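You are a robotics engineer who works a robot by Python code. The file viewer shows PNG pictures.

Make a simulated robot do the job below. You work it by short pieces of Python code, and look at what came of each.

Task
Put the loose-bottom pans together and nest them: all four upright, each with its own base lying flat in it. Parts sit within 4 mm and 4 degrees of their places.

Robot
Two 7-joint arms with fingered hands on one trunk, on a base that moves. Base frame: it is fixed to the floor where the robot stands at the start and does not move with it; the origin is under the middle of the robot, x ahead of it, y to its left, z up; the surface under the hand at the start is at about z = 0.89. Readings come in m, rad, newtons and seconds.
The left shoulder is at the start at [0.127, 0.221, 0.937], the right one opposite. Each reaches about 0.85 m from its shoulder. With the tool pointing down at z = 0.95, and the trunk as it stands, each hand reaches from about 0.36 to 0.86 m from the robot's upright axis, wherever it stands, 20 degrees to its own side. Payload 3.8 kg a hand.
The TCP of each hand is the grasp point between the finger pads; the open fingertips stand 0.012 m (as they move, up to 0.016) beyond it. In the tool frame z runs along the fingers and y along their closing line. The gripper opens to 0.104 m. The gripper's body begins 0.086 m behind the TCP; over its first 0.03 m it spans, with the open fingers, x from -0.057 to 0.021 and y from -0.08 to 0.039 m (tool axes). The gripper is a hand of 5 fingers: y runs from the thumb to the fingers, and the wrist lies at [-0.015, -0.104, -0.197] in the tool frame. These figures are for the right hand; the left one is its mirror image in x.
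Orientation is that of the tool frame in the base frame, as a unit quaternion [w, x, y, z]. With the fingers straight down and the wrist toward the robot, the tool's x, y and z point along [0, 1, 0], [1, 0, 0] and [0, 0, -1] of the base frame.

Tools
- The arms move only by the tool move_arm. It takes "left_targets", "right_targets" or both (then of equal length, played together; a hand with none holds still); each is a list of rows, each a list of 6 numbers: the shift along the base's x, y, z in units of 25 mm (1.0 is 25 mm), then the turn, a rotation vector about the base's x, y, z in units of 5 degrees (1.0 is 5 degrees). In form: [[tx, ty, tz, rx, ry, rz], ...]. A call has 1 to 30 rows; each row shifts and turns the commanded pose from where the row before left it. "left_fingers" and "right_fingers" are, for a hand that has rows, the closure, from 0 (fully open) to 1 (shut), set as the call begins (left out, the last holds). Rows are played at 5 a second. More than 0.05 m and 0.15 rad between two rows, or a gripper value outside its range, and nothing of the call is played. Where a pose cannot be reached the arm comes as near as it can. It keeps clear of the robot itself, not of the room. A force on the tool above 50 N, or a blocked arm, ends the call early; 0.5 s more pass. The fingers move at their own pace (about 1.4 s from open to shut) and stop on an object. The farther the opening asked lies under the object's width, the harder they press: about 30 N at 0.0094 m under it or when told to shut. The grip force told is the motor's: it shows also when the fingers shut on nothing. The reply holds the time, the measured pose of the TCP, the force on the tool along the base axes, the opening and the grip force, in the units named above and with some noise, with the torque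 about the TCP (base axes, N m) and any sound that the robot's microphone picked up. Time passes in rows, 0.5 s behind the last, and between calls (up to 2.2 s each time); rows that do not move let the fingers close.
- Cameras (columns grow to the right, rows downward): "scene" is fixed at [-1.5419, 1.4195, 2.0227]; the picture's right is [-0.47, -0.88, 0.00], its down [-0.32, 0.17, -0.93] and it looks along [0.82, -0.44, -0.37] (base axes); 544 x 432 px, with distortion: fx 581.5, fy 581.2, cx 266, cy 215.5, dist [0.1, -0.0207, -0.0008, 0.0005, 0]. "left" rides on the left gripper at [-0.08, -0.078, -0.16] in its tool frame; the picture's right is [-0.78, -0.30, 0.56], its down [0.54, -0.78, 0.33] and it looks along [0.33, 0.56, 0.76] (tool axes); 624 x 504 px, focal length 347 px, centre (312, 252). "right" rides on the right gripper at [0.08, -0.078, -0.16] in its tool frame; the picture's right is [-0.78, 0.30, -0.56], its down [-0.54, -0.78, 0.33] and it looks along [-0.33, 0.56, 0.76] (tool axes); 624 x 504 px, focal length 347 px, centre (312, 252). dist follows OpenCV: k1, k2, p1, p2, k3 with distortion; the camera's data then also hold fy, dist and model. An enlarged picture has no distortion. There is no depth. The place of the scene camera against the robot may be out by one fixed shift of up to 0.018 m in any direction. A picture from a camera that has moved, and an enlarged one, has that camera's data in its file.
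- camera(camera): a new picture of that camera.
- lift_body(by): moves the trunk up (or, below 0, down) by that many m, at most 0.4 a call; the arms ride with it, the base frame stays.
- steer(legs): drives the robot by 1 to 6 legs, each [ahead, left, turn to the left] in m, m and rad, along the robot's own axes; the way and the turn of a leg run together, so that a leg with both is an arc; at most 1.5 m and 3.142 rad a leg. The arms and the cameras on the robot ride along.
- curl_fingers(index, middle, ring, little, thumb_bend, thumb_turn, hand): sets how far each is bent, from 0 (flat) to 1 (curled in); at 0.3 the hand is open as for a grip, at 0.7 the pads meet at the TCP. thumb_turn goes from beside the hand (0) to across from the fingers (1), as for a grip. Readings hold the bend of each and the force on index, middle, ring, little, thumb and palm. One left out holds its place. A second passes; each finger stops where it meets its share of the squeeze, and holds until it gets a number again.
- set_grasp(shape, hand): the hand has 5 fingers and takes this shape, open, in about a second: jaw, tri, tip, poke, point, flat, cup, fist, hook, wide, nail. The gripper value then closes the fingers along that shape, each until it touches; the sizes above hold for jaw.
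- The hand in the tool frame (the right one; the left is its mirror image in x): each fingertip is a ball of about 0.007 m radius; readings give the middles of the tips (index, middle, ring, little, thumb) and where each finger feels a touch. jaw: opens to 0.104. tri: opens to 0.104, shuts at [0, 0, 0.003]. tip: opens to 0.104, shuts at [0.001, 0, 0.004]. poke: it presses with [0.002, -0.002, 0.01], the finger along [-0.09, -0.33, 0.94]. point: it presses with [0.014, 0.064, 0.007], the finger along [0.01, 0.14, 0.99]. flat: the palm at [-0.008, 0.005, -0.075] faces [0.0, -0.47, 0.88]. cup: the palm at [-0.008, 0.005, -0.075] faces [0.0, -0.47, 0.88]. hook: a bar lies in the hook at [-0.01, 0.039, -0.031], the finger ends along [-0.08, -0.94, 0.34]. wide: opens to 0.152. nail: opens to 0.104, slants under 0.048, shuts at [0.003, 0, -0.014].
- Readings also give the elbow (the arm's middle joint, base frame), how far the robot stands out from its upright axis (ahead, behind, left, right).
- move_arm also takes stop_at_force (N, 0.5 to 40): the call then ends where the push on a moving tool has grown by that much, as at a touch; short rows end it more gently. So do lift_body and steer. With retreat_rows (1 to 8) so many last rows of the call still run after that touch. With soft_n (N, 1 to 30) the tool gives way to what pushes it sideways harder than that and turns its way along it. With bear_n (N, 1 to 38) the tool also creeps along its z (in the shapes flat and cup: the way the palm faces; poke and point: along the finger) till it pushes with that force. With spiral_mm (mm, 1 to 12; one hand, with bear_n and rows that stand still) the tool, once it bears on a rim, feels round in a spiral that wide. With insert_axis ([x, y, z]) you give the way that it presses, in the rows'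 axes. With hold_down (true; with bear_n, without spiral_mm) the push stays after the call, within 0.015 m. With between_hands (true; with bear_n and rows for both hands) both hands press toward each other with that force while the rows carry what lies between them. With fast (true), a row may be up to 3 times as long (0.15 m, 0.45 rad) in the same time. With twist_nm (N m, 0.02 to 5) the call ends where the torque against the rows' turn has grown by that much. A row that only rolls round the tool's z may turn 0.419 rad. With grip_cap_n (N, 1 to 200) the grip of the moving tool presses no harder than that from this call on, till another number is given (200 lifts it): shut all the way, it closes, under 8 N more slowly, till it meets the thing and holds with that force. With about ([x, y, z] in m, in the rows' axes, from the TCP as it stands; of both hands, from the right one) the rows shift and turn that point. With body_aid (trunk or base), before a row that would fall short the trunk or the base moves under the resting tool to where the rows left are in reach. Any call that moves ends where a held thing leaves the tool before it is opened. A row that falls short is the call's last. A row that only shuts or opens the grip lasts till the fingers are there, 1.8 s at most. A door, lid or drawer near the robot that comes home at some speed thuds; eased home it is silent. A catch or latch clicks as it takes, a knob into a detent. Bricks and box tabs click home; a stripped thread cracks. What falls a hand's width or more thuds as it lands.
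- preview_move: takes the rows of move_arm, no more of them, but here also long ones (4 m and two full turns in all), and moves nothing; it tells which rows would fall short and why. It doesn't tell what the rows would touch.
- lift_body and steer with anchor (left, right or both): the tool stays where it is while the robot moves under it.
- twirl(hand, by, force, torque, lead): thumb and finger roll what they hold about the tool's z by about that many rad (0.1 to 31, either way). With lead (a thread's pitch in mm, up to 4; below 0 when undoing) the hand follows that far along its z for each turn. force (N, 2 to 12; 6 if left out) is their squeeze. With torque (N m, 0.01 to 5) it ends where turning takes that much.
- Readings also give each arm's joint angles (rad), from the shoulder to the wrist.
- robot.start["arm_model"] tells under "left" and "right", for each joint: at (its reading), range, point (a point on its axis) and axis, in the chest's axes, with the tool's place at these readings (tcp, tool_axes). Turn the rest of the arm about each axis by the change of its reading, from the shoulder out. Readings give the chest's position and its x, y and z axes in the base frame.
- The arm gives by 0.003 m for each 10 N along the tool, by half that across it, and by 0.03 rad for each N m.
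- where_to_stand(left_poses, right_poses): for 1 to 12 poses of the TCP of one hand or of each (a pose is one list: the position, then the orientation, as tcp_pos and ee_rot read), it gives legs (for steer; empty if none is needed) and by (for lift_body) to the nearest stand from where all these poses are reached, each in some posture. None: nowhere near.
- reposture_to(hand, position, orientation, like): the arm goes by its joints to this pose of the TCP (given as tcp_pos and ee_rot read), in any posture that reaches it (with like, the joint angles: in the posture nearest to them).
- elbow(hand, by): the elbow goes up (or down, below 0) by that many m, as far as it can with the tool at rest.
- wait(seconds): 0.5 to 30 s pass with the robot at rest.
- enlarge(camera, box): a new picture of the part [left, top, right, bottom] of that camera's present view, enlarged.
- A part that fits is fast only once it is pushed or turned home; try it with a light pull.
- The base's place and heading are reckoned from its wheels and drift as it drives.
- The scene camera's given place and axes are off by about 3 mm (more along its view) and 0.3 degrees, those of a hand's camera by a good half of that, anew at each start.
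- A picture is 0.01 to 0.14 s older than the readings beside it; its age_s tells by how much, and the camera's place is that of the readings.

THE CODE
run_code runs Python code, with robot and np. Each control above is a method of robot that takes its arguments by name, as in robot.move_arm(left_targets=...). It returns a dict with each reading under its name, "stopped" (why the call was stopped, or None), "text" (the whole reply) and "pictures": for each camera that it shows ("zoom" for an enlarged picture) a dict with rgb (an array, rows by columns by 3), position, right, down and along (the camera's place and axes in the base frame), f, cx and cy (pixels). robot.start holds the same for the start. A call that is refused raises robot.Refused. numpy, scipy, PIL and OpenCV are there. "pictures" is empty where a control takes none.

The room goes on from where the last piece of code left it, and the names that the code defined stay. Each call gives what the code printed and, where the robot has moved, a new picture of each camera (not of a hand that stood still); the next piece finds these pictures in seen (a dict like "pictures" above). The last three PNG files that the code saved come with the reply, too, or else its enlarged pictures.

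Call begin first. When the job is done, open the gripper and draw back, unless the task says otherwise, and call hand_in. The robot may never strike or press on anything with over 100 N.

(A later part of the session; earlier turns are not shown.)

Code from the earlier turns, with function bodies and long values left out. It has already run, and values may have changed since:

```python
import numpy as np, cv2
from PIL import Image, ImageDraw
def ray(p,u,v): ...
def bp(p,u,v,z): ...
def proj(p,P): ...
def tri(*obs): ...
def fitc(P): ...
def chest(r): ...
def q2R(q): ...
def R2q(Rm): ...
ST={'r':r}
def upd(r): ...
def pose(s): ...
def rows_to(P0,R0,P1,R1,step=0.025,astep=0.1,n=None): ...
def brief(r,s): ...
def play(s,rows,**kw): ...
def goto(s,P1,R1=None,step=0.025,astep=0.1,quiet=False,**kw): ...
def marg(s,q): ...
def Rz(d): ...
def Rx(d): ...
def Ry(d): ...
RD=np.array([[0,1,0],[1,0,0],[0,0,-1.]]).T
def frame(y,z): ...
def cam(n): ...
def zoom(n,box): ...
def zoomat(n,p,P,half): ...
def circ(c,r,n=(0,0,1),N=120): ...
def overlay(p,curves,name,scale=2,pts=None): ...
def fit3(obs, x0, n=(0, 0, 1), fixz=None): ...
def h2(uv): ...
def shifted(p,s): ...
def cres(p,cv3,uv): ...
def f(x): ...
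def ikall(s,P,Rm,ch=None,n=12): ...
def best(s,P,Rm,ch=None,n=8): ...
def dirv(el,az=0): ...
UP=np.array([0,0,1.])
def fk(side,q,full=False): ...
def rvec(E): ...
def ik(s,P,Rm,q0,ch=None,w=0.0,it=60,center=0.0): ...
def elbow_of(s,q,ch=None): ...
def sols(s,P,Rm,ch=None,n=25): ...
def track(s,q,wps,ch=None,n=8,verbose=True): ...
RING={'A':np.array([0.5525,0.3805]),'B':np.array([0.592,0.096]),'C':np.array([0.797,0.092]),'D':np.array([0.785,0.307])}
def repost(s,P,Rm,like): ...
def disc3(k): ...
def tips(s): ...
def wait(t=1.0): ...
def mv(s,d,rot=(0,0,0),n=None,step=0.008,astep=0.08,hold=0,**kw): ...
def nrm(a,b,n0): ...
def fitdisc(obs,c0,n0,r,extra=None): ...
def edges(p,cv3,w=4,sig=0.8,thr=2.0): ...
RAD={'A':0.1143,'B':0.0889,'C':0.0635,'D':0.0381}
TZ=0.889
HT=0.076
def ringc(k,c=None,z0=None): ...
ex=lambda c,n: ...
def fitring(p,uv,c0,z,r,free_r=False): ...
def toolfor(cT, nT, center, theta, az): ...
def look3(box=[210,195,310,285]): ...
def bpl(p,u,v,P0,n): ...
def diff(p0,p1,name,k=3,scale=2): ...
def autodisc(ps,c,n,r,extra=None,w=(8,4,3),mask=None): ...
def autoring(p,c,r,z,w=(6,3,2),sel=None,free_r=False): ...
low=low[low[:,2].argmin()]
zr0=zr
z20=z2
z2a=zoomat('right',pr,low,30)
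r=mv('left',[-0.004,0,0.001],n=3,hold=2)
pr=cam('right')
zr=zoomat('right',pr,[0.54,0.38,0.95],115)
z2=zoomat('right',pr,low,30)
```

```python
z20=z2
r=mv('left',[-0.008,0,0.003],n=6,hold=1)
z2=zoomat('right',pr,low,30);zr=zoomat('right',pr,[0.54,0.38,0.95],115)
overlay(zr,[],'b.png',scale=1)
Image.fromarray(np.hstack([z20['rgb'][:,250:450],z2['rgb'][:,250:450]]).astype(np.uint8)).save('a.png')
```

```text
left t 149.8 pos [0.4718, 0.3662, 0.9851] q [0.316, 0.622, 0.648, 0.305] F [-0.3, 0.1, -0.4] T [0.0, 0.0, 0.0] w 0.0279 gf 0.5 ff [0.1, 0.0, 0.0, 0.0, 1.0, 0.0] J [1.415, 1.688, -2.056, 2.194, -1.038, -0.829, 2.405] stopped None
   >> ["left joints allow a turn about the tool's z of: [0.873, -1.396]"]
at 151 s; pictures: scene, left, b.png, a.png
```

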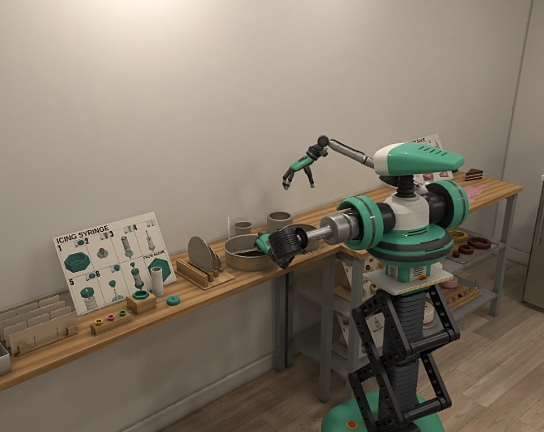

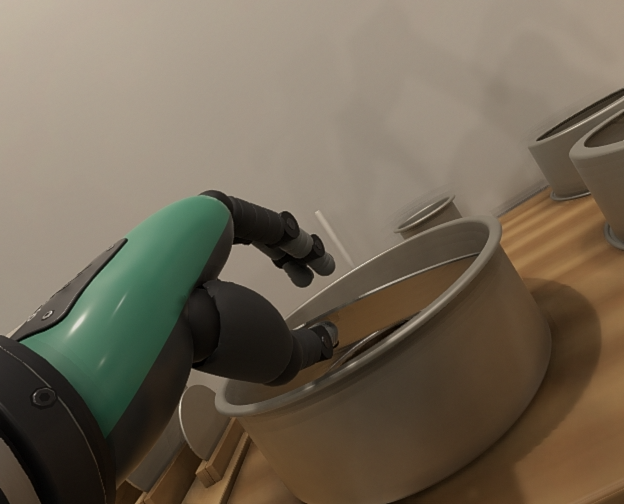

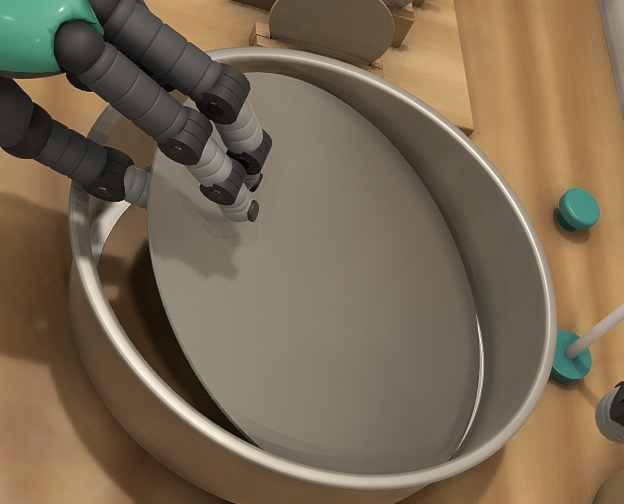

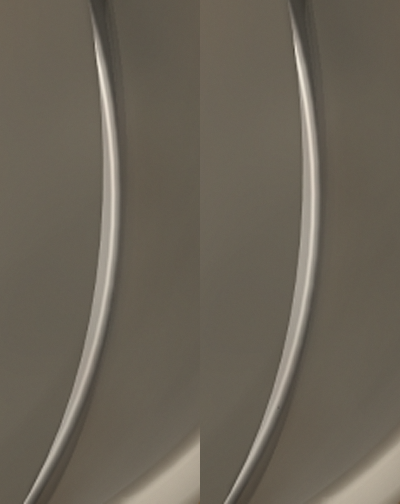

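```python
r=mv('left',[-0.024,0,0.007],n=14,hold=2)
r=mv('left',[-0.03,0,0.05],step=0.012)
pr=cam('right');zr=zoomat('right',pr,[0.54,0.38,0.95],115)
overlay(zr,[],'b.png')
```

```text
left t 156.7 pos [0.4478, 0.367, 0.9932] q [0.316, 0.622, 0.648, 0.305] F [0.4, 0.4, 0.0] T [0.0, -0.02, -0.01] w 0.0274 gf 0.0 ff [0.0, 0.1, 0.0, 0.1, 0.1, 0.0] J [1.395, 1.777, -2.053, 2.267, -1.08, -0.817, 2.407] stopped None
   >> ["left joints allow a turn about the tool's z of: [1.047, -1.396]"]
left t 159.2 pos [0.4184, 0.3689, 1.0423] q [0.316, 0.622, 0.648, 0.305] F [-0.1, -0.3, -0.3] T [0.0, 0.01, 0.0] w 0.0274 gf 0.0 ff [0.0, 0.1, 0.1, 0.1, 0.1, 0.1] J [1.384, 1.997, -1.943, 2.438, -1.031, -0.686, 2.351] stopped None
   >> ["left joints allow a turn about the tool's z of: [2.269, -0.349]"]
at 161 s; pictures: scene, left, b.png
```

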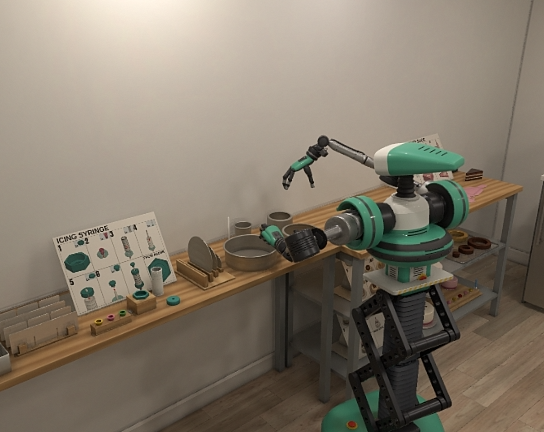

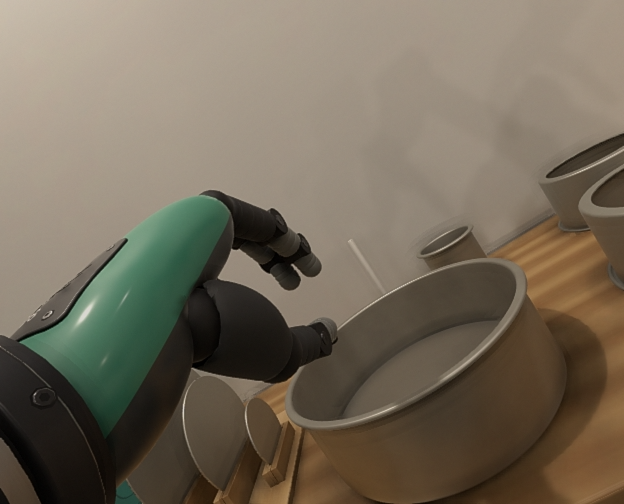

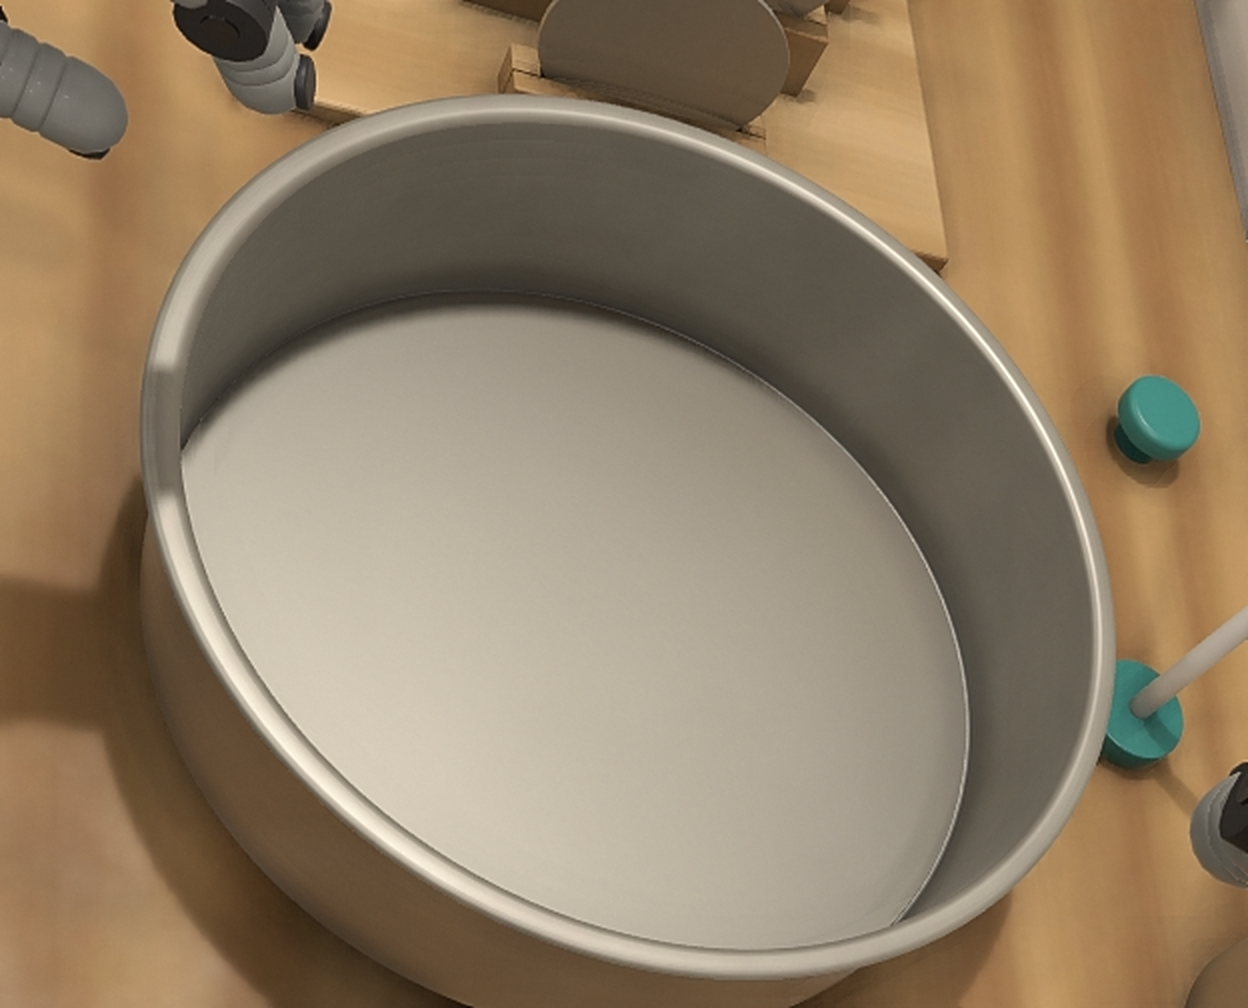

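```python
x=autoring(zr,[0.553,0.376],0.1224,0.9635,free_r=True);print('rim',x)
ur=h2([(200,422),(300,335),(400,297),(500,290),(640,318),(780,390),(890,505),(955,640),(968,740),(945,850),(905,920)])
print('disc edge',fitring(zr,ur,x[0],0.893,0.1125,True))
w=[([0.47,0.37,1.15],frame(UP,dirv(60,0))),([0.45,0.33,1.24],Rz(-30)@RD)]
track('left',np.array(ST['r']['left_joint angles']),w)
for a in w: r=goto('left',*a)
```

```text
rim (array([0.5541, 0.3763]), np.float64(0.12237275360198753), np.float64(0.17185805833548468), 99)
disc edge (array([0.5536, 0.3746, 0.1127]), np.float64(0.9))
    [ 0.71  2.06 -0.67  2.32  0.78 -0.43  1.23] marg 0.05 err 0.0 jump 0.24 elb [-0.0246  0.4882  1.3347]
    [ 0.03  1.99  0.39  1.79  2.17 -1.15 -0.17] marg 0.24 err 0.0 jump 0.51 elb [0.0615 0.4839 1.3524]
left t 164.4 pos [0.469, 0.3681, 1.1497] q [0.179, 0.685, 0.682, 0.183] F [0.4, 0.4, -0.7] T [0.0, 0.0, 0.0] w 0.0274 gf 0.1 ff [0.0, 0.1, 0.0, 0.0, 0.0, 0.1] J [0.66, 2.096, -0.632, 2.325, 0.754, -0.401, 1.286] stopped None
   >> ["left joints allow a turn about the tool's z of: [6.283, -1.396]"]
   err mm [-1.  -1.9 -0.3] deg [ 0.376   0.3355 -0.1509]
left t 167.8 pos [0.4486, 0.331, 1.2406] q [0.004, 0.863, 0.504, -0.001] F [-0.5, -0.6, -0.1] T [0.0, -0.01, -0.02] w 0.0274 gf 0.0 ff [0.0, 0.1, 0.0, 0.1, 0.1, 0.0] J [1.295, 1.215, -0.492, 1.791, 1.613, -1.681, 0.014] stopped None
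   >> ["left joints allow a turn about the tool's z of: [1.222, -2.618]"]
   err mm [-1.4  1.   0.6] deg [-0.4545 -0.13    0.5706]
at 168 s; pictures: scene, left
```

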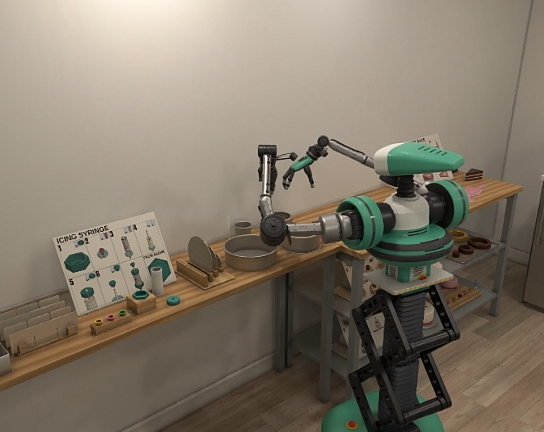

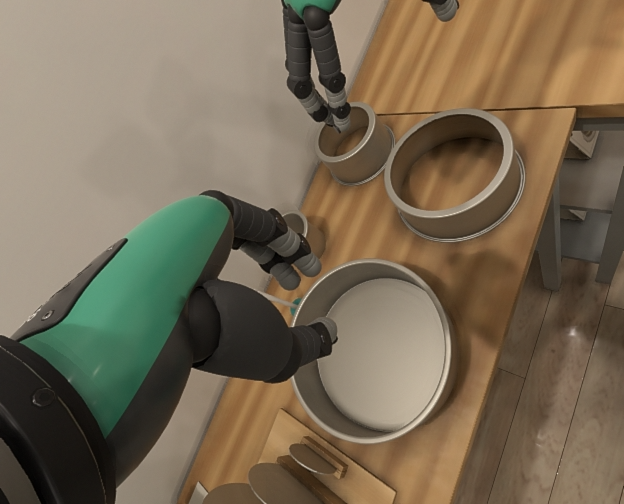

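```python
r=goto('right',[0.53,0.0,1.2],Rz(45)@RD,quiet=True)
r=upd(robot.steer(legs=[[0.0,0.10,0.2],[0.08,0.033,0]]));print(r['text'])
```

```text
t: 174.6
left_tcp_pos: [0.4341, 0.563, 1.2428]
left_ee_rot: [0.004, 0.808, 0.59, 0.0]
left_ft_force: [-1.0, 0.3, 0.6]
left_wrist_torque: [0.03, -0.02, -0.02]
left_width: 0.0274
left_grip_force: 0.0
left_shape: fingers
left_bend: [0.5, 0.5, 1.0, 1.0, 0.69, 1.0]
left_finger forces: [0.1, 0.0, 0.0, 0.0, 0.0, 0.1]
left_fingertips: [[-0.0064, 0.0333, 0.0041], [0.0109, 0.0332, 0.0038], [0.0254, -0.0042, -0.0656], [0.0355, -0.0052, -0.0698], [-0.0004, -0.0092, 0.0023]]
left_joint angles: [1.299, 1.215, -0.492, 1.791, 1.611, -1.684, 0.016]
left_elbow: [0.1067, 0.6554, 1.2095]
right_tcp_pos: [0.5793, 0.2541, 1.2033]
right_ee_rot: [0.001, 0.289, 0.957, 0.001]
right_ft_force: [0.4, 0.5, 0.5]
right_wrist_torque: [0.02, -0.02, -0.03]
right_width: 0.0964
right_grip_force: 0.0
right_shape: jaw
right_bend: [0.31, 0.3, 0.3, 0.29, 0.35, 0.97]
right_finger forces: [0.0, 0.0, 0.1, 0.1, 0.0, 0.0]
right_fingertips: [[0.0064, 0.0566, 0.0029], [-0.0111, 0.0591, 0.004], [-0.0282, 0.06, 0.001], [-0.0426, 0.0586, -0.0192], [0.001, -0.0587, 0.001]]
right_joint angles: [1.735, 0.485, -1.189, 1.527, 1.466, -1.379, 0.271]
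right_elbow: [0.4202, -0.1157, 1.2604]
trunk travel left (down, up): [-0.297, 0.159]
robot x, y, heading: [0.0566, 0.1465, 0.201]
stands out: [0.61, 0.383, 0.562, 0.409]
chest position: [0.0508, 0.1461, 1.2268]
chest axes: [[0.9773, 0.201, -0.0665], [-0.2014, 0.9795, 0.0002], [0.0651, 0.0132, 0.9978]]
at 175 s; pictures: scene, right, left
```

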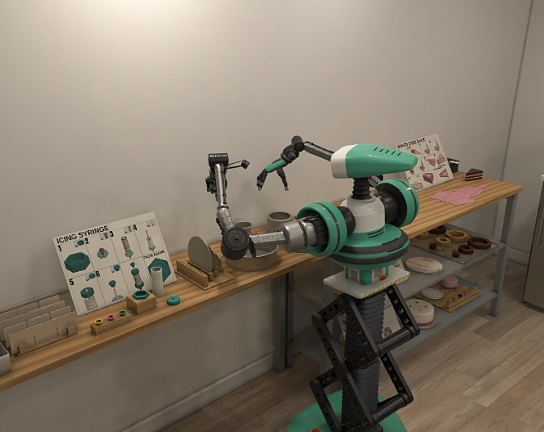

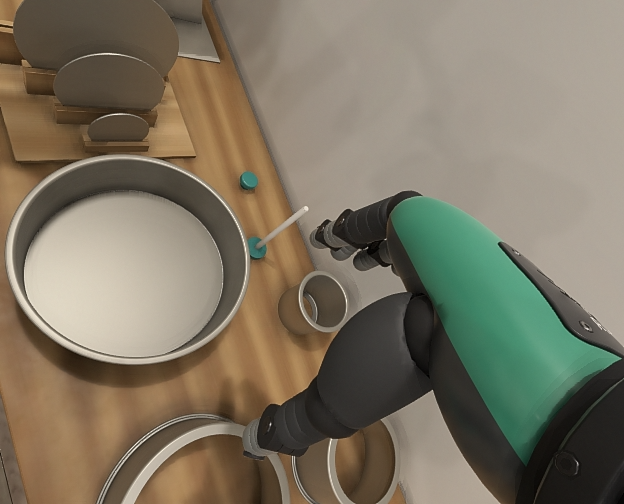

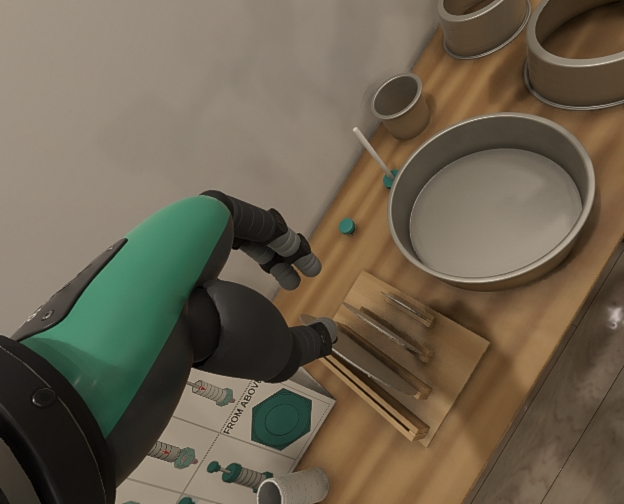

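```python
Vv=dirv(0,11.5);Uu=dirv(0,101.5)
def B(v,u,z): return Vv*v+Uu*u+UP*z
CAL={'left':[],'right':[]}
CAL['left'].append(seen['left']);CAL['right'].append(seen['right'])
for s in ['left','right']:
    print(s,autoring(seen[s],[0.555,0.378],0.1224,0.9635,w=(8,4,2),free_r=True))
cB=np.r_[RING['B'],0]
print(cB@Vv,cB@Uu)
RpR=frame(Uu,-UP);PpR=cB+Uu*0.0895+UP*(0.965-0.026)
RhR=frame(UP,Uu);RhL=frame(UP,-Uu)
for hv,hu,hz in [(0.58,0.02,1.17)]:
    PhR=B(hv,hu,hz);PhL=B(hv,hu+0.03,hz)
    print('right')
    for q in sols('right',PpR+[0,0,0.1],RpR):
        print(np.round(q,2));track('right',q,[(PpR,RpR),(PpR+[0,0,0.16],RpR),(PhR,RhR),(PhR-Uu*0.1,RhR)])
    print('left')
    Rend=frame(-Uu,-UP+0.3*-Uu)
    for q in sols('left',PhL+Uu*0.1,RhL):
        print(np.round(q,2));track('left',q,[(PhL,RhL),(B(0.6,-0.10,1.12),Rend),(B(0.6,-0.12,0.945),Rend)])
print(ST['r']['right_joint angles'],ST['r']['left_joint angles'])
```

```text
left (array([0.5568, 0.3788]), np.float64(0.11864277800835557), np.float64(0.4026428275205767), 92)
right (array([0.5503, 0.3746]), np.float64(0.11828639780625175), np.float64(0.3238460362985655), 95)
0.599254746839582 -0.023953045531381018
right
[ 1.52  0.68 -1.38  1.48 -1.2   1.23  2.3 ]
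    [ 1.4   0.67 -1.48  1.44 -1.23  1.07  2.19] marg 0.71 err 0.0 jump 0.02 elb [ 0.4017 -0.1691  1.1681]
    [ 1.69  0.67 -1.44  1.46 -1.09  1.28  2.33] marg 0.67 err 0.0 jump 0.04 elb [ 0.407  -0.1693  1.2405]
    [ 0.82  0.8  -0.82  1.42  0.15  1.25  1.32] marg 0.76 err 0.0 jump 0.18 elb [ 0.334  -0.2207  1.0786]
    [ 0.81  0.91 -0.76  1.26  0.18  1.47  1.43] marg 0.54 err 0.0 jump 0.03 elb [ 0.3236 -0.2457  1.0949]
[ 1.35  0.64 -1.13  1.48  1.77 -1.35 -0.8 ]
    [ 1.2   0.63 -1.19  1.44  1.71 -1.21 -0.92] marg 0.67 err 0.0 jump 0.02 elb [ 0.3922 -0.1628  1.127 ]
    [ 1.47  0.62 -1.12  1.46  1.84 -1.43 -0.75] marg 0.58 err 0.0 jump 0.04 elb [ 0.4103 -0.1573  1.1947]
    [ 0.55  0.33 -0.1   1.42  2.54 -1.35 -1.35] marg 0.32 err 0.0 jump 0.15 elb [ 0.3044 -0.1224  0.9928]
    [ 0.61  0.28  0.24  1.26  2.38 -1.64 -1.15] marg 0.37 err 0.0 jump 0.07 elb [ 0.3179 -0.1127  1.001 ]
[-1.11  2.53  1.05  1.48 -0.64  0.94  2.05]
    [-1.12  2.54  0.8   1.59 -0.49  0.67  1.85] marg 0.03 err 0.0278 jump 0.04 elb [ 0.4006 -0.1597  1.2993]
    [-1.01  2.54  1.06  1.46 -0.59  1.04  2.09] marg 0.03 err 0.0198 jump 0.06 elb [ 0.3897 -0.1582  1.332 ]
    [-1.12  2.54  0.41  1.44  1.32  1.79  0.73] marg 0.03 err 0.0036 jump 0.28 elb [ 0.3997 -0.1677  1.2912]
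    [-1.12  2.45  0.29  1.28  1.32  1.98  0.88] marg 0.03 err 0.0029 jump 0.03 elb [ 0.3902 -0.1929  1.284 ]
[-1.11  2.53  1.04  1.48  2.51 -0.94 -1.09]
    [-1.12  2.54  0.8   1.59  2.65 -0.67 -1.29] marg 0.03 err 0.0279 jump 0.04 elb [ 0.4006 -0.1597  1.2993]
    [-1.06  2.52  1.14  1.46  2.48 -1.06 -1.01] marg 0.03 err 0.0198 jump 0.06 elb [ 0.3926 -0.162   1.3211]
    [-1.12  1.74  1.38  2.21  2.83 -0.33 -0.98] marg 0.03 err 0.1818 jump 0.2 elb [ 0.2628 -0.3253  1.2476]
    [ 0.6   0.6  -0.17  1.26  2.83 -1.49 -1.4 ] marg 0.03 err 0.1806 jump 1.72 elb [ 0.313  -0.1901  1.0296]
left
[ 0.99  0.7  -1.1   1.46  0.29  1.1   1.12]
    [ 1.01  0.47 -1.12  1.39  0.24  0.95  1.04] marg 0.87 err 0.0 jump 0.03 elb [0.2469 0.5222 1.0747]
    [ 1.95 -0.09 -1.95  0.92 -0.32  0.79  2.13] marg 0.31 err 0.0 jump 0.19 elb [0.3279 0.3743 1.3024]
    [ 1.49 -0.19 -1.78  0.71 -0.67  0.72  2.  ] marg 0.21 err 0.0 jump 0.06 elb [0.3334 0.3443 1.1769]
[ 0.63  0.37 -0.43  1.46 -0.43  1.12  1.57]
    [ 0.72  0.24 -0.62  1.39 -0.4   0.98  1.43] marg 0.64 err 0.0 jump 0.02 elb [0.2248 0.4605 1.0106]
    [ 1.74 -0.05 -1.55  0.92 -0.88  0.9   2.34] marg 0.35 err 0.0 jump 0.19 elb [0.3366 0.3853 1.2539]
    [ 1.41 -0.18 -1.59  0.71 -0.94  0.77  2.07] marg 0.22 err 0.0 jump 0.06 elb [0.3301 0.3457 1.1594]
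[ 0.54  0.06 -0.09  1.46  2.27 -1.3  -1.33]
    [ 0.59 -0.04 -0.27  1.39  2.24 -1.15 -1.46] marg 0.36 err 0.0 jump 0.02 elb [0.2151 0.3846 0.9857]
    [ 1.47 -0.13 -1.04  0.92  1.65 -1.13 -0.69] marg 0.28 err 0.0 jump 0.19 elb [0.3365 0.3672 1.1905]
    [ 1.24 -0.21 -1.21  0.71  1.73 -0.9  -0.99] marg 0.19 err 0.0 jump 0.06 elb [0.3199 0.3376 1.1269]
[ 1.4   0.76 -1.69  1.46 -2.4  -1.23 -2.29]
    [ 1.39  0.53 -1.69  1.39 -2.33 -1.11 -2.41] marg 0.47 err 0.0 jump 0.03 elb [0.2739 0.5414 1.157 ]
    [ 2.17 -0.25 -2.43  0.92 -2.69 -0.81 -1.35] marg 0.14 err 0.0 jump 0.22 elb [0.3087 0.3327 1.3475]
    [ 1.74 -0.33 -2.44  0.71 -2.79 -0.68 -1.53] marg 0.07 err 0.0 jump 0.07 elb [0.3329 0.3134 1.2287]
[1.735, 0.485, -1.189, 1.527, 1.466, -1.379, 0.271] [1.299, 1.215, -0.492, 1.791, 1.611, -1.684, 0.016]
at 175 s; pictures: none, as the robot has not moved
```

```python
r=upd(robot.set_grasp(shape='tri',hand='right'))
r=goto('right',B(0.56,0.0,1.24),Rz(45)@RD,quiet=True)
r=repost('right',B(0.56,-0.08,1.22),Rz(60)@RD,[1.6,0.68,-1.38,1.48,-1.2,1.23,2.3])
pr=cam('right');zB1=zoomat('right',pr,np.r_[RING['B'],0.93],100)
def ringinv(k,c=None):
    c=RING[k] if c is None else c
    return [circ(np.r_[c[:2],TZ+HT],RAD[k]-0.011),circ(np.r_[c[:2],TZ+HT-0.002],RAD[k]+0.001),circ(np.r_[c[:2],TZ+0.002],RAD[k]+0.008)]
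overlay(zB1,ringinv('B'),'a.png')
```

```text
ik [ 2.28  1.14 -1.78  1.79 -1.12  1.25  2.97] 0.0 0.0
right t 185.0 pos [0.5655, 0.0336, 1.2193] q [-0.003, 0.261, 0.965, -0.001] F [1.1, 0.0, 0.4] T [0.0, 0.0, -0.02] w 0.0963 gf 0.0 ff [0.0, 0.1, 0.0, 0.1, 0.0, 0.1] J [2.222, 1.143, -1.717, 1.787, -1.141, 1.258, 2.985] stopped None
at 187 s; pictures: scene, right, a.png
```

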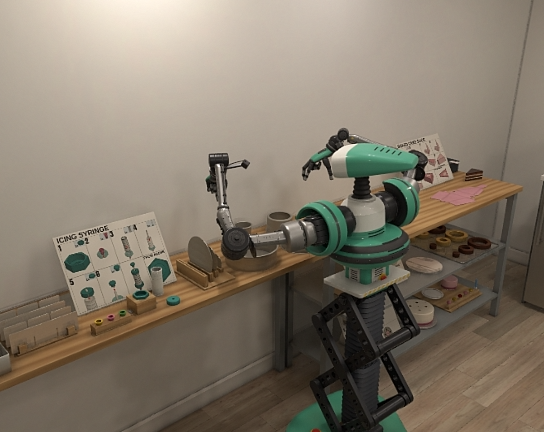

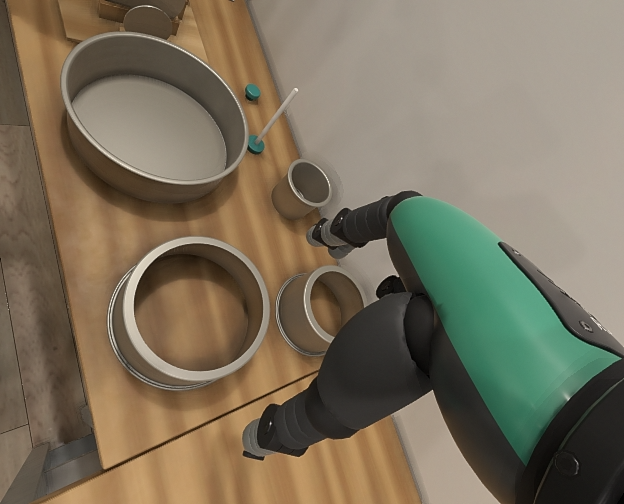

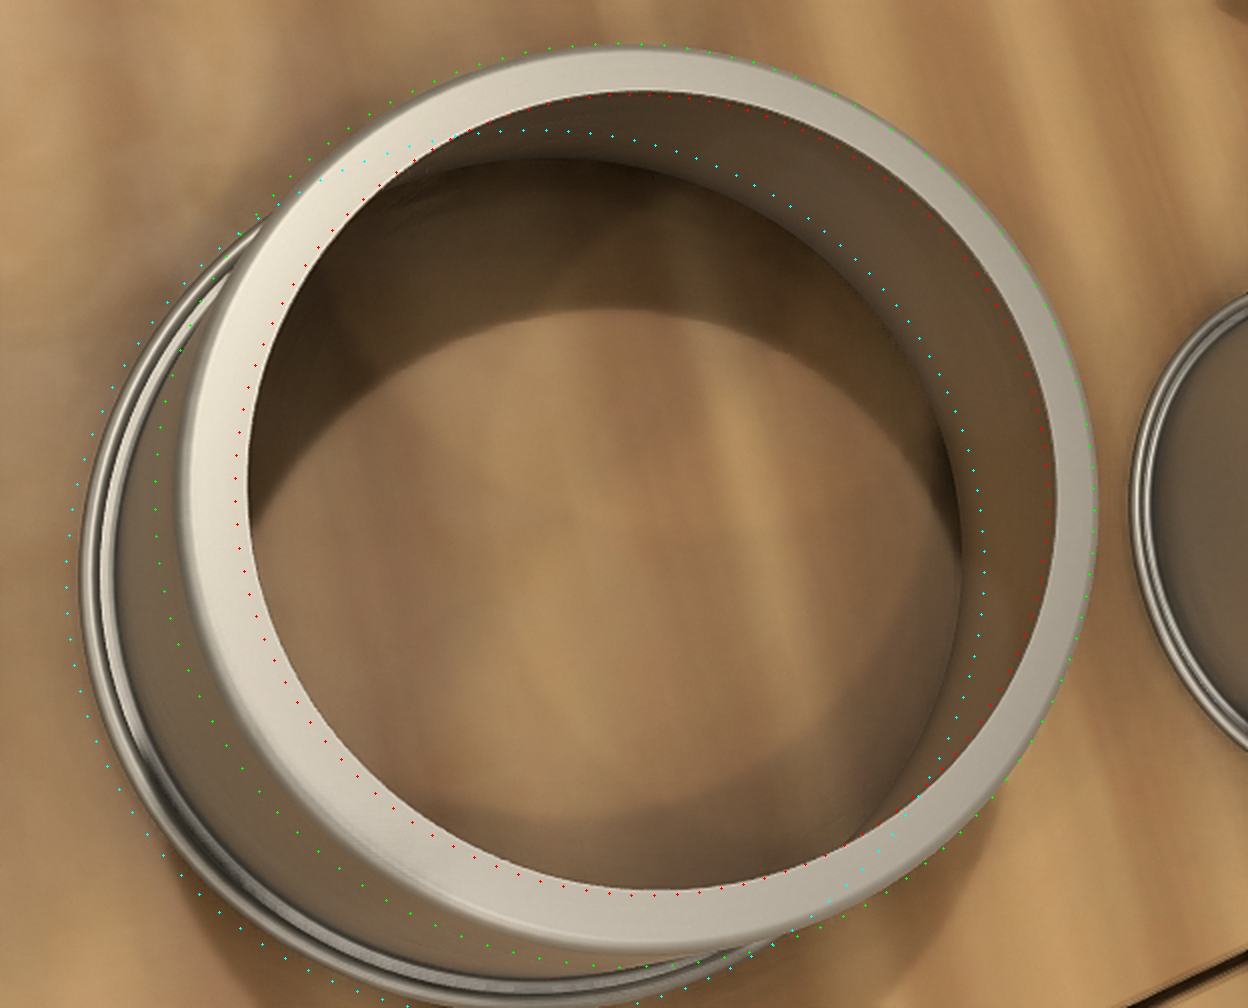

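```python
x=autoring(zB1,RING['B']+[0.002,0],0.0779,0.965,w=(8,4,2),free_r=True);print(x)
RING['B']=x[0];cB=np.r_[RING['B'],0]
PpR=cB+Uu*0.089+UP*(0.965-0.025)
r=goto('right',PpR+[0,0,0.13],RpR,f=0.55)
r=goto('right',PpR+[0,0,0.055],RpR,step=0.015)
print(r['right_fingertips'])
pr=cam('right');overlay(pr,ringinv('B')+[tips('right')],'a.png')
print(autoring(pr,RING['B'],0.0779,0.965,w=(6,3,2)))
```

```text
(array([0.594 , 0.0969]), np.float64(0.07811569925622577), np.float64(0.09172149473463538), 120)
right t 191.1 pos [0.5771, 0.1835, 1.0713] q [0.001, -0.103, 0.995, 0.003] F [-0.2, 0.8, 0.3] T [-0.04, 0.0, 0.01] w 0.0461 gf 0.1 ff [0.0, 0.0, 0.0, 0.0, 0.0, 0.1] J [1.792, 0.689, -1.67, 1.471, -0.956, 1.141, 2.234] stopped None
   >> ["right joints allow a turn about the tool's z of: [0.524, -5.411]"]
   err mm [ 0.8642 -0.5792  1.3   ] deg [ 0.3534 -0.0795  0.3201]
right t 192.8 pos [0.5751, 0.1845, 0.9941] q [-0.002, -0.098, 0.995, -0.002] F [0.6, 1.2, -1.0] T [-0.02, -0.02, -0.02] w 0.0461 gf 0.0 ff [0.0, 0.0, 0.0, 0.0, 0.1, 0.0] J [1.672, 0.686, -1.717, 1.478, -1.016, 1.025, 2.189] stopped None
   >> ["right joints allow a turn about the tool's z of: [0.524, -5.411]"]
   err mm [-1.1358  0.4208 -0.9   ] deg [-0.251   0.2051 -0.2499]
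[[0.0078, 0.0303, 0.0038], [-0.0095, 0.0299, 0.0043], [-0.025, -0.0061, -0.0552], [-0.0374, -0.0076, -0.0613], [-0.0001, -0.0323, 0.0029]]
(array([0.5958, 0.0967]), 0.0779, np.float64(0.15274826979695505), 55)
at 193 s; pictures: scene, right, a.png
```

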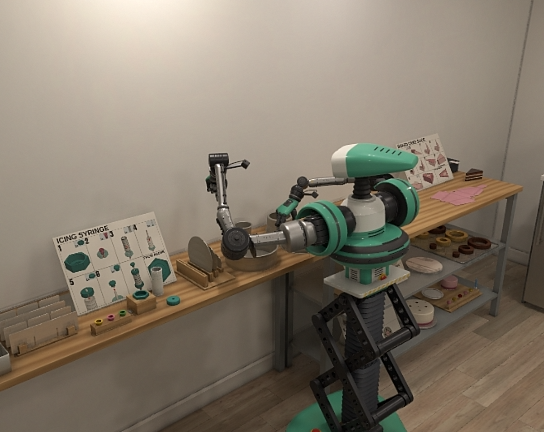

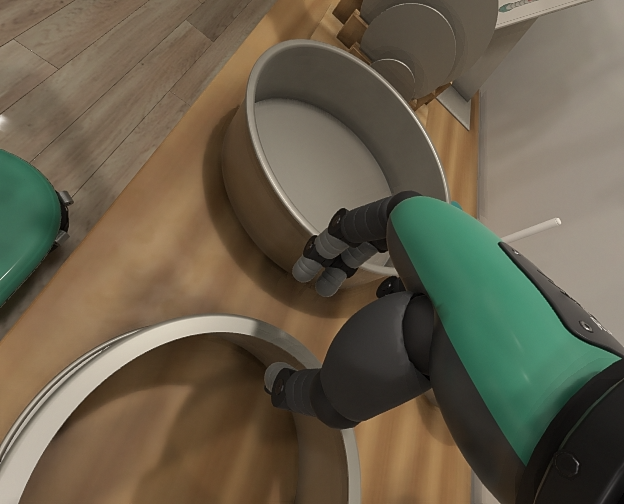

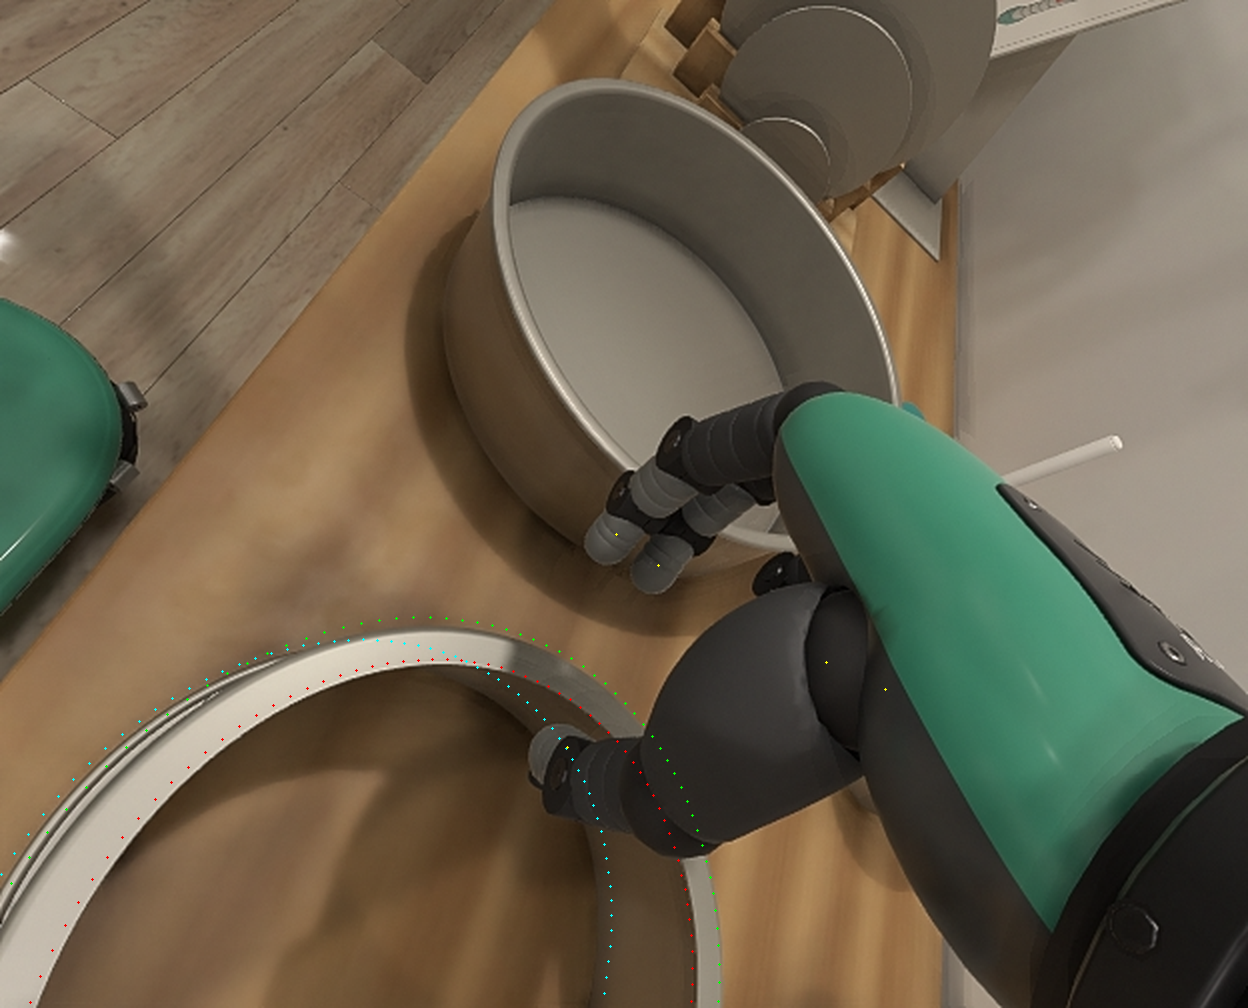

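```python
PpR=np.r_[0.5955,0.0967,0]+Uu*0.0885+UP*(0.965-0.025)
r=goto('right',PpR,RpR,step=0.008,stop_at_force=5)
r=play('right',[[0]*6]*8,f=1.0);brief(r,'right');print(r['right_fingertips'],r['right_bend'])
```

```text
right t 195.3 pos [0.5788, 0.1842, 0.9394] q [0.003, -0.103, 0.995, -0.001] F [0.4, -0.2, 0.0] T [0.0, -0.02, -0.03] w 0.0461 gf 0.1 ff [0.1, 0.0, 0.0, 0.0, 0.1, 0.0] J [1.595, 0.661, -1.765, 1.433, -1.018, 0.942, 2.101] stopped None
   >> ["right joints allow a turn about the tool's z of: [0.524, -5.411]"]
   err mm [ 0.9441  0.7767 -0.6   ] deg [-0.0795 -0.3534  0.3201]
right t 199.3 pos [0.579, 0.1839, 0.9398] q [0.004, -0.103, 0.995, 0.001] F [0.0, 0.0, 0.3] T [0.18, 0.05, 0.01] w 0.0 gf 30.1 ff [13.8, 13.8, 0.0, 0.1, 28.0, 0.1] J [1.593, 0.665, -1.761, 1.435, -1.014, 0.941, 2.096] stopped None
   >> ["right joints allow a turn about the tool's z of: [0.524, -5.411]"]
[[0.0082, 0.0056, 0.0042], [-0.0079, 0.0065, 0.0027], [-0.0252, -0.0044, -0.0658], [-0.0365, -0.0048, -0.0701], [0.0005, -0.0041, 0.0021]] [0.7, 0.71, 1.0, 1.0, 0.71, 1.0]
at 199 s; pictures: scene, right
```

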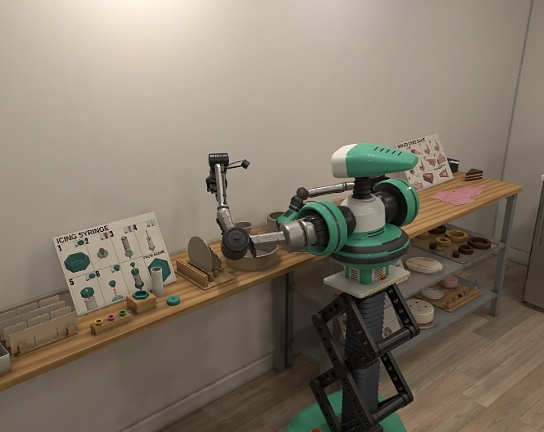

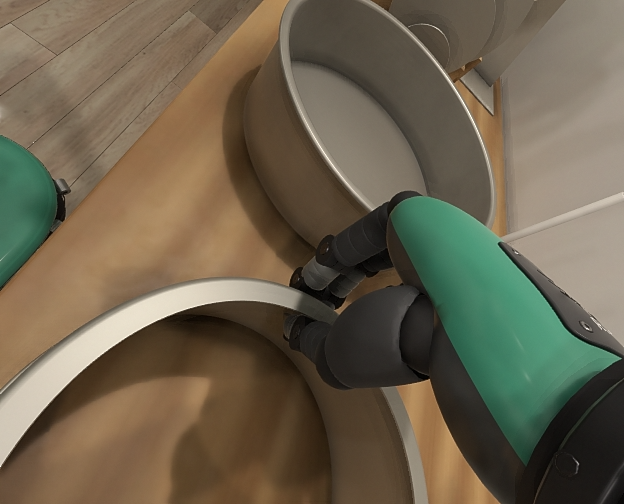

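```python
r=mv('right',[0,0,0.04],step=0.005,hold=4);print(r['right_fingertips'])
pl=cam('left');z=zoomat('left',pl,np.r_[RING['B'],0.97],90);overlay(z,[],'a.png',scale=1)
```

```text
right t 201.8 pos [0.5775, 0.1826, 0.9804] q [0.004, -0.103, 0.995, 0.001] F [0.7, -0.2, -2.3] T [0.17, 0.04, 0.0] w 0.0005 gf 30.3 ff [14.2, 12.8, 0.0, 0.1, 27.1, 0.1] J [1.66, 0.684, -1.738, 1.468, -1.004, 0.998, 2.147] stopped None
   >> ["right joints allow a turn about the tool's z of: [0.524, -5.411]"]
[[0.0082, 0.0056, 0.0042], [-0.0092, 0.0062, 0.0028], [-0.0252, -0.0044, -0.0658], [-0.0365, -0.0048, -0.0701], [0.0003, -0.0033, 0.0024]]
at 202 s; pictures: scene, right, a.png
```

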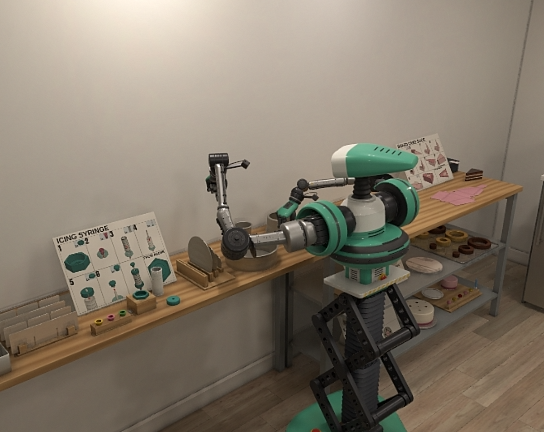

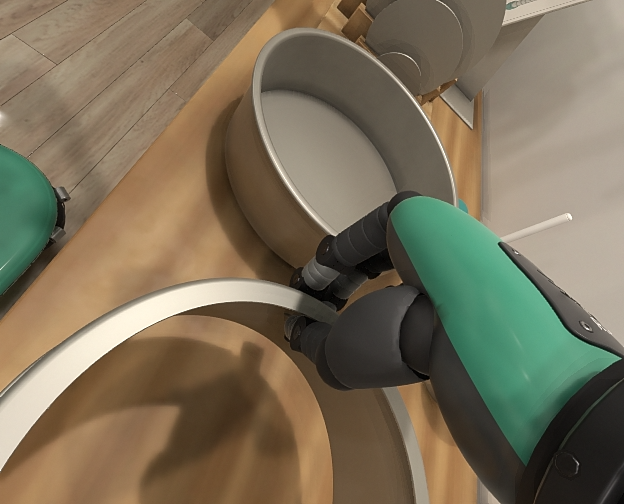

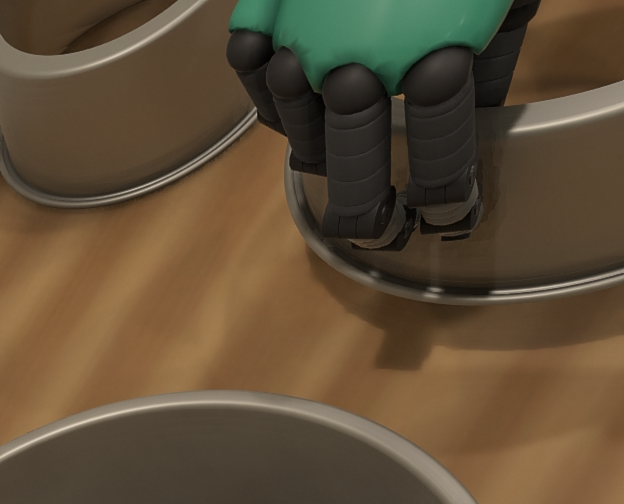

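```python
PhR=B(0.58,0.0,1.17)
r=goto('right',B(0.59,0.03,1.13),RpR,step=0.015)
r=goto('right',PhR,RhR,step=0.012,astep=0.06)
print(r['right_fingertips'])
r=upd(robot.set_grasp(shape='tri',hand='left'))
r=repost('left',B(0.56,0.2,1.30),RhL,[0.99,0.7,-1.1,1.46,0.29,1.1,1.12])
r=goto('left',B(0.58,0.16,1.19),RhL,f=0.5)
```

```text
right t 204.5 pos [0.572, 0.1478, 1.1317] q [-0.001, -0.098, 0.995, 0.0] F [0.6, 0.2, -2.3] T [0.18, 0.05, 0.0] w 0.0002 gf 30.6 ff [14.5, 13.7, 0.0, 0.0, 27.8, 0.1] J [1.885, 0.771, -1.627, 1.496, -0.915, 1.271, 2.265] stopped None
   >> ["right joints allow a turn about the tool's z of: [0.524, -1.222]"]
   err mm [-0.1745  0.7752  1.7   ] deg [-0.0115  0.114  -0.2499]
right t 211.0 pos [0.5698, 0.1144, 1.1677] q [-0.066, -0.07, 0.703, 0.704] F [0.1, 0.3, -1.9] T [-0.02, -0.03, 0.02] w 0.0004 gf 29.7 ff [12.9, 12.7, 0.0, 0.1, 27.6, 0.0] J [1.021, 0.93, -1.134, 1.407, 0.382, 1.325, 1.192] stopped None
   >> ["right joints allow a turn about the tool's z of: [1.571, -5.061]"]
   err mm [ 1.4437 -1.2334 -2.3   ] deg [ 0.1131 -0.3145 -0.4579]
[[0.0077, 0.0044, 0.003], [-0.0092, 0.0052, 0.0025], [-0.0252, -0.0044, -0.0658], [-0.0365, -0.0048, -0.0701], [-0.0006, -0.0057, 0.0023]]
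ik [ 1.14  0.91 -0.99  1.69  0.38  0.93  1.31] 0.0 0.0
Traceback (most recent call last):
  File "code47", line 7, in <module>
    r=repost('left',B(0.56,0.2,1.30),RhL,[0.99,0.7,-1.1,1.46,0.29,1.1,1.12])
  File "code16", line 5, in repost
    r=upd(robot.reposture_to(hand=s,position=[float(x) for x in P],orientation=R2q(Rm),like=[float(x) for x in q]));brief(r,s);return r
          ~~~~~~~~~~~~~~~~~~^^^^^^^^^^^^^^^^^^^^^^^^^^^^^^^^^^^^^^^^^^^^^^^^^^^^^^^^^^^^^^^^^^^^^^^^^^^^^^^^^^^^^^
Refused: it found no way there; nothing moved
at 212 s; pictures: scene, right, left
```

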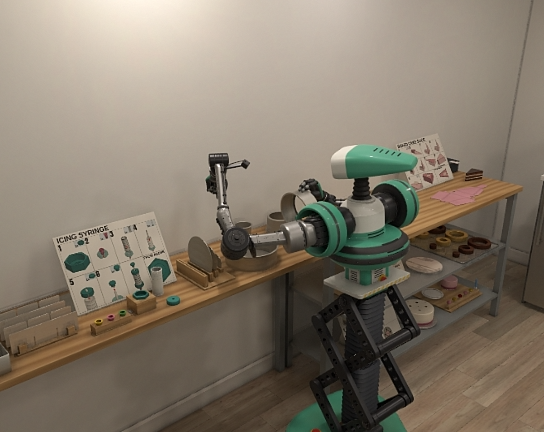

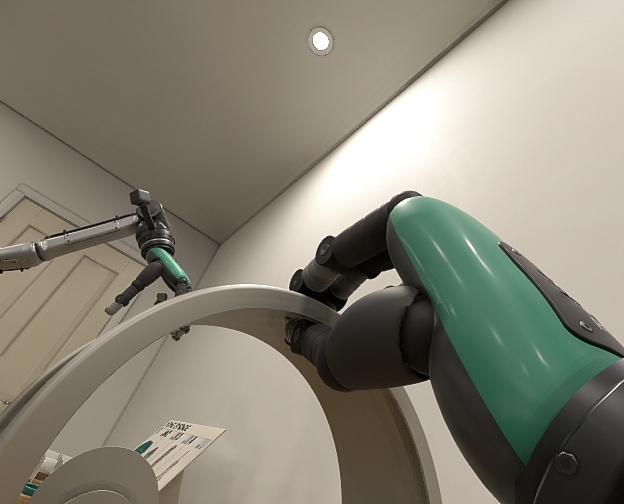

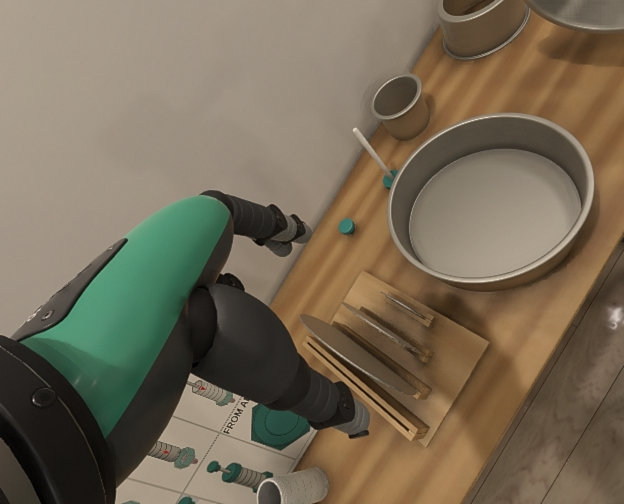

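```python
q=np.array(ST['r']['left_joint angles'])
routes={'a':[(B(0.62,0.40,1.27),frame(UP,dirv(45,-10))),(B(0.62,0.28,1.25),frame(UP,dirv(20,-45))),(B(0.58,0.16,1.19),RhL),(B(0.58,0.03,1.17),RhL)],
'b':[(B(0.60,0.33,1.27),frame(UP,dirv(50,-60))),(B(0.58,0.16,1.19),RhL),(B(0.58,0.03,1.17),RhL)],
'c':[(B(0.66,0.40,1.25),frame(UP,dirv(30,0))),(B(0.62,0.28,1.25),frame(UP,dirv(5,-30))),(B(0.58,0.16,1.19),RhL),(B(0.58,0.03,1.17),RhL)]}
for k,w in routes.items():
    print(k);track('left',q,w+[(B(0.6,-0.10,1.12),Rend),(B(0.6,-0.12,0.945),Rend)],n=14)
```

```text
a
    [ 1.04  1.53 -0.6   2.13  1.26 -0.52  0.47] marg 0.39 err 0.0 jump 0.11 elb [0.026  0.6653 1.2252]
    [ 0.54  0.73 -0.1   1.91  2.1  -0.64 -0.9 ] marg 0.39 err 0.0 jump 0.25 elb [0.1307 0.5875 1.0401]
    [ 0.56  0.06 -0.06  1.5   2.25 -1.28 -1.26] marg 0.46 err 0.0 jump 0.08 elb [0.2039 0.4219 0.9786]
    [ 0.6  -0.06 -0.32  1.38  2.26 -1.11 -1.49] marg 0.34 err 0.0 jump 0.02 elb [0.2209 0.3816 0.9854]
    [ 1.49 -0.11 -1.08  0.93  1.7  -1.11 -0.68] marg 0.29 err 0.0 jump 0.11 elb [0.3393 0.3721 1.1934]
    [ 1.26 -0.2  -1.24  0.73  1.76 -0.89 -0.98] marg 0.2 err 0.0 jump 0.04 elb [0.3232 0.3427 1.1267]
b
    [ 1.11  0.91 -0.38  1.57  2.12 -1.28 -0.7 ] marg 0.39 err 0.0 jump 0.07 elb [0.1732 0.6278 1.1501]
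    [ 0.56  0.06 -0.06  1.5   2.25 -1.28 -1.26] marg 0.47 err 0.0 jump 0.07 elb [0.2039 0.4221 0.9786]
    [ 0.6  -0.06 -0.32  1.38  2.26 -1.11 -1.49] marg 0.34 err 0.0 jump 0.02 elb [0.2209 0.3816 0.9854]
    [ 1.49 -0.11 -1.08  0.93  1.7  -1.11 -0.68] marg 0.29 err 0.0 jump 0.11 elb [0.3393 0.3721 1.1934]
    [ 1.26 -0.2  -1.24  0.73  1.76 -0.89 -0.98] marg 0.2 err 0.0 jump 0.04 elb [0.3232 0.3427 1.1267]
c
    [ 0.82  1.42 -0.59  2.17  0.1  -0.49  1.39] marg 0.33 err 0.0 jump 0.26 elb [0.0466 0.6649 1.195 ]
    [ 0.33  0.69 -0.12  2.08 -0.6   0.22  1.59] marg 0.33 err 0.0 jump 0.11 elb [0.0955 0.5691 1.0092]
    [ 0.67  0.44 -0.47  1.5  -0.35  1.07  1.57] marg 0.47 err 0.0 jump 0.07 elb [0.1943 0.5177 1.0134]
    [ 0.77  0.24 -0.72  1.38 -0.31  0.93  1.35] marg 0.64 err 0.0 jump 0.02 elb [0.2361 0.4637 1.0164]
    [ 1.81 -0.05 -1.67  0.93 -0.73  0.85  2.3 ] marg 0.35 err 0.0 jump 0.11 elb [0.3367 0.3866 1.268 ]
    [ 1.43 -0.18 -1.62  0.73 -0.91  0.75  2.08] marg 0.23 err 0.0 jump 0.04 elb [0.3335 0.3497 1.1612]
at 212 s; pictures: none, as the robot has not moved
```

```python
for a in routes['c'][:3]: r=goto('left',*a,astep=0.07,f=0.5)
pl=cam('left');overlay(pl,[tips('right')],'a.png')
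```

```text
left t 215.9 pos [0.5645, 0.5226, 1.2489] q [0.351, 0.614, 0.612, 0.354] F [0.8, 0.5, -0.9] T [0.04, -0.01, -0.02] w 0.0514 gf 0.1 ff [0.1, 0.0, 0.1, 0.1, 0.1, 0.0] J [0.684, 1.4, -0.445, 2.18, 0.148, -0.494, 1.316] stopped None
   >> ["left joints allow a turn about the tool's z of: [0.349, -1.745]"]
   err mm [-2.5031 -0.9527 -1.1   ] deg [ 0.2915  0.1987 -0.0188]
left t 218.4 pos [0.5533, 0.3968, 1.2499] q [0.587, 0.637, 0.368, 0.337] F [0.0, -0.3, -0.2] T [0.02, -0.04, -0.02] w 0.0514 gf 0.1 ff [0.0, 0.0, 0.1, 0.1, 0.0, 0.0] J [0.342, 0.728, -0.147, 2.07, -0.407, 0.202, 1.417] stopped None
   >> ["left joints allow a turn about the tool's z of: [4.538, -2.967]"]
   err mm [ 1.5697 -1.187  -0.1   ] deg [-0.2502 -0.124  -0.1111]
left t 221.5 pos [0.5362, 0.2733, 1.1896] q [0.702, 0.705, 0.073, 0.069] F [-0.2, -0.1, -0.3] T [-0.01, 0.02, -0.02] w 0.0514 gf 0.0 ff [0.1, 0.0, 0.0, 0.0, 0.0, 0.0] J [0.675, 0.468, -0.499, 1.506, -0.311, 1.068, 1.553] stopped None
   >> ["left joints allow a turn about the tool's z of: [5.236, -1.571]"]
   err mm [-0.2575  0.8786 -0.4   ] deg [0.2094 0.3469 0.026 ]
at 222 s; pictures: scene, right, left, a.png
```

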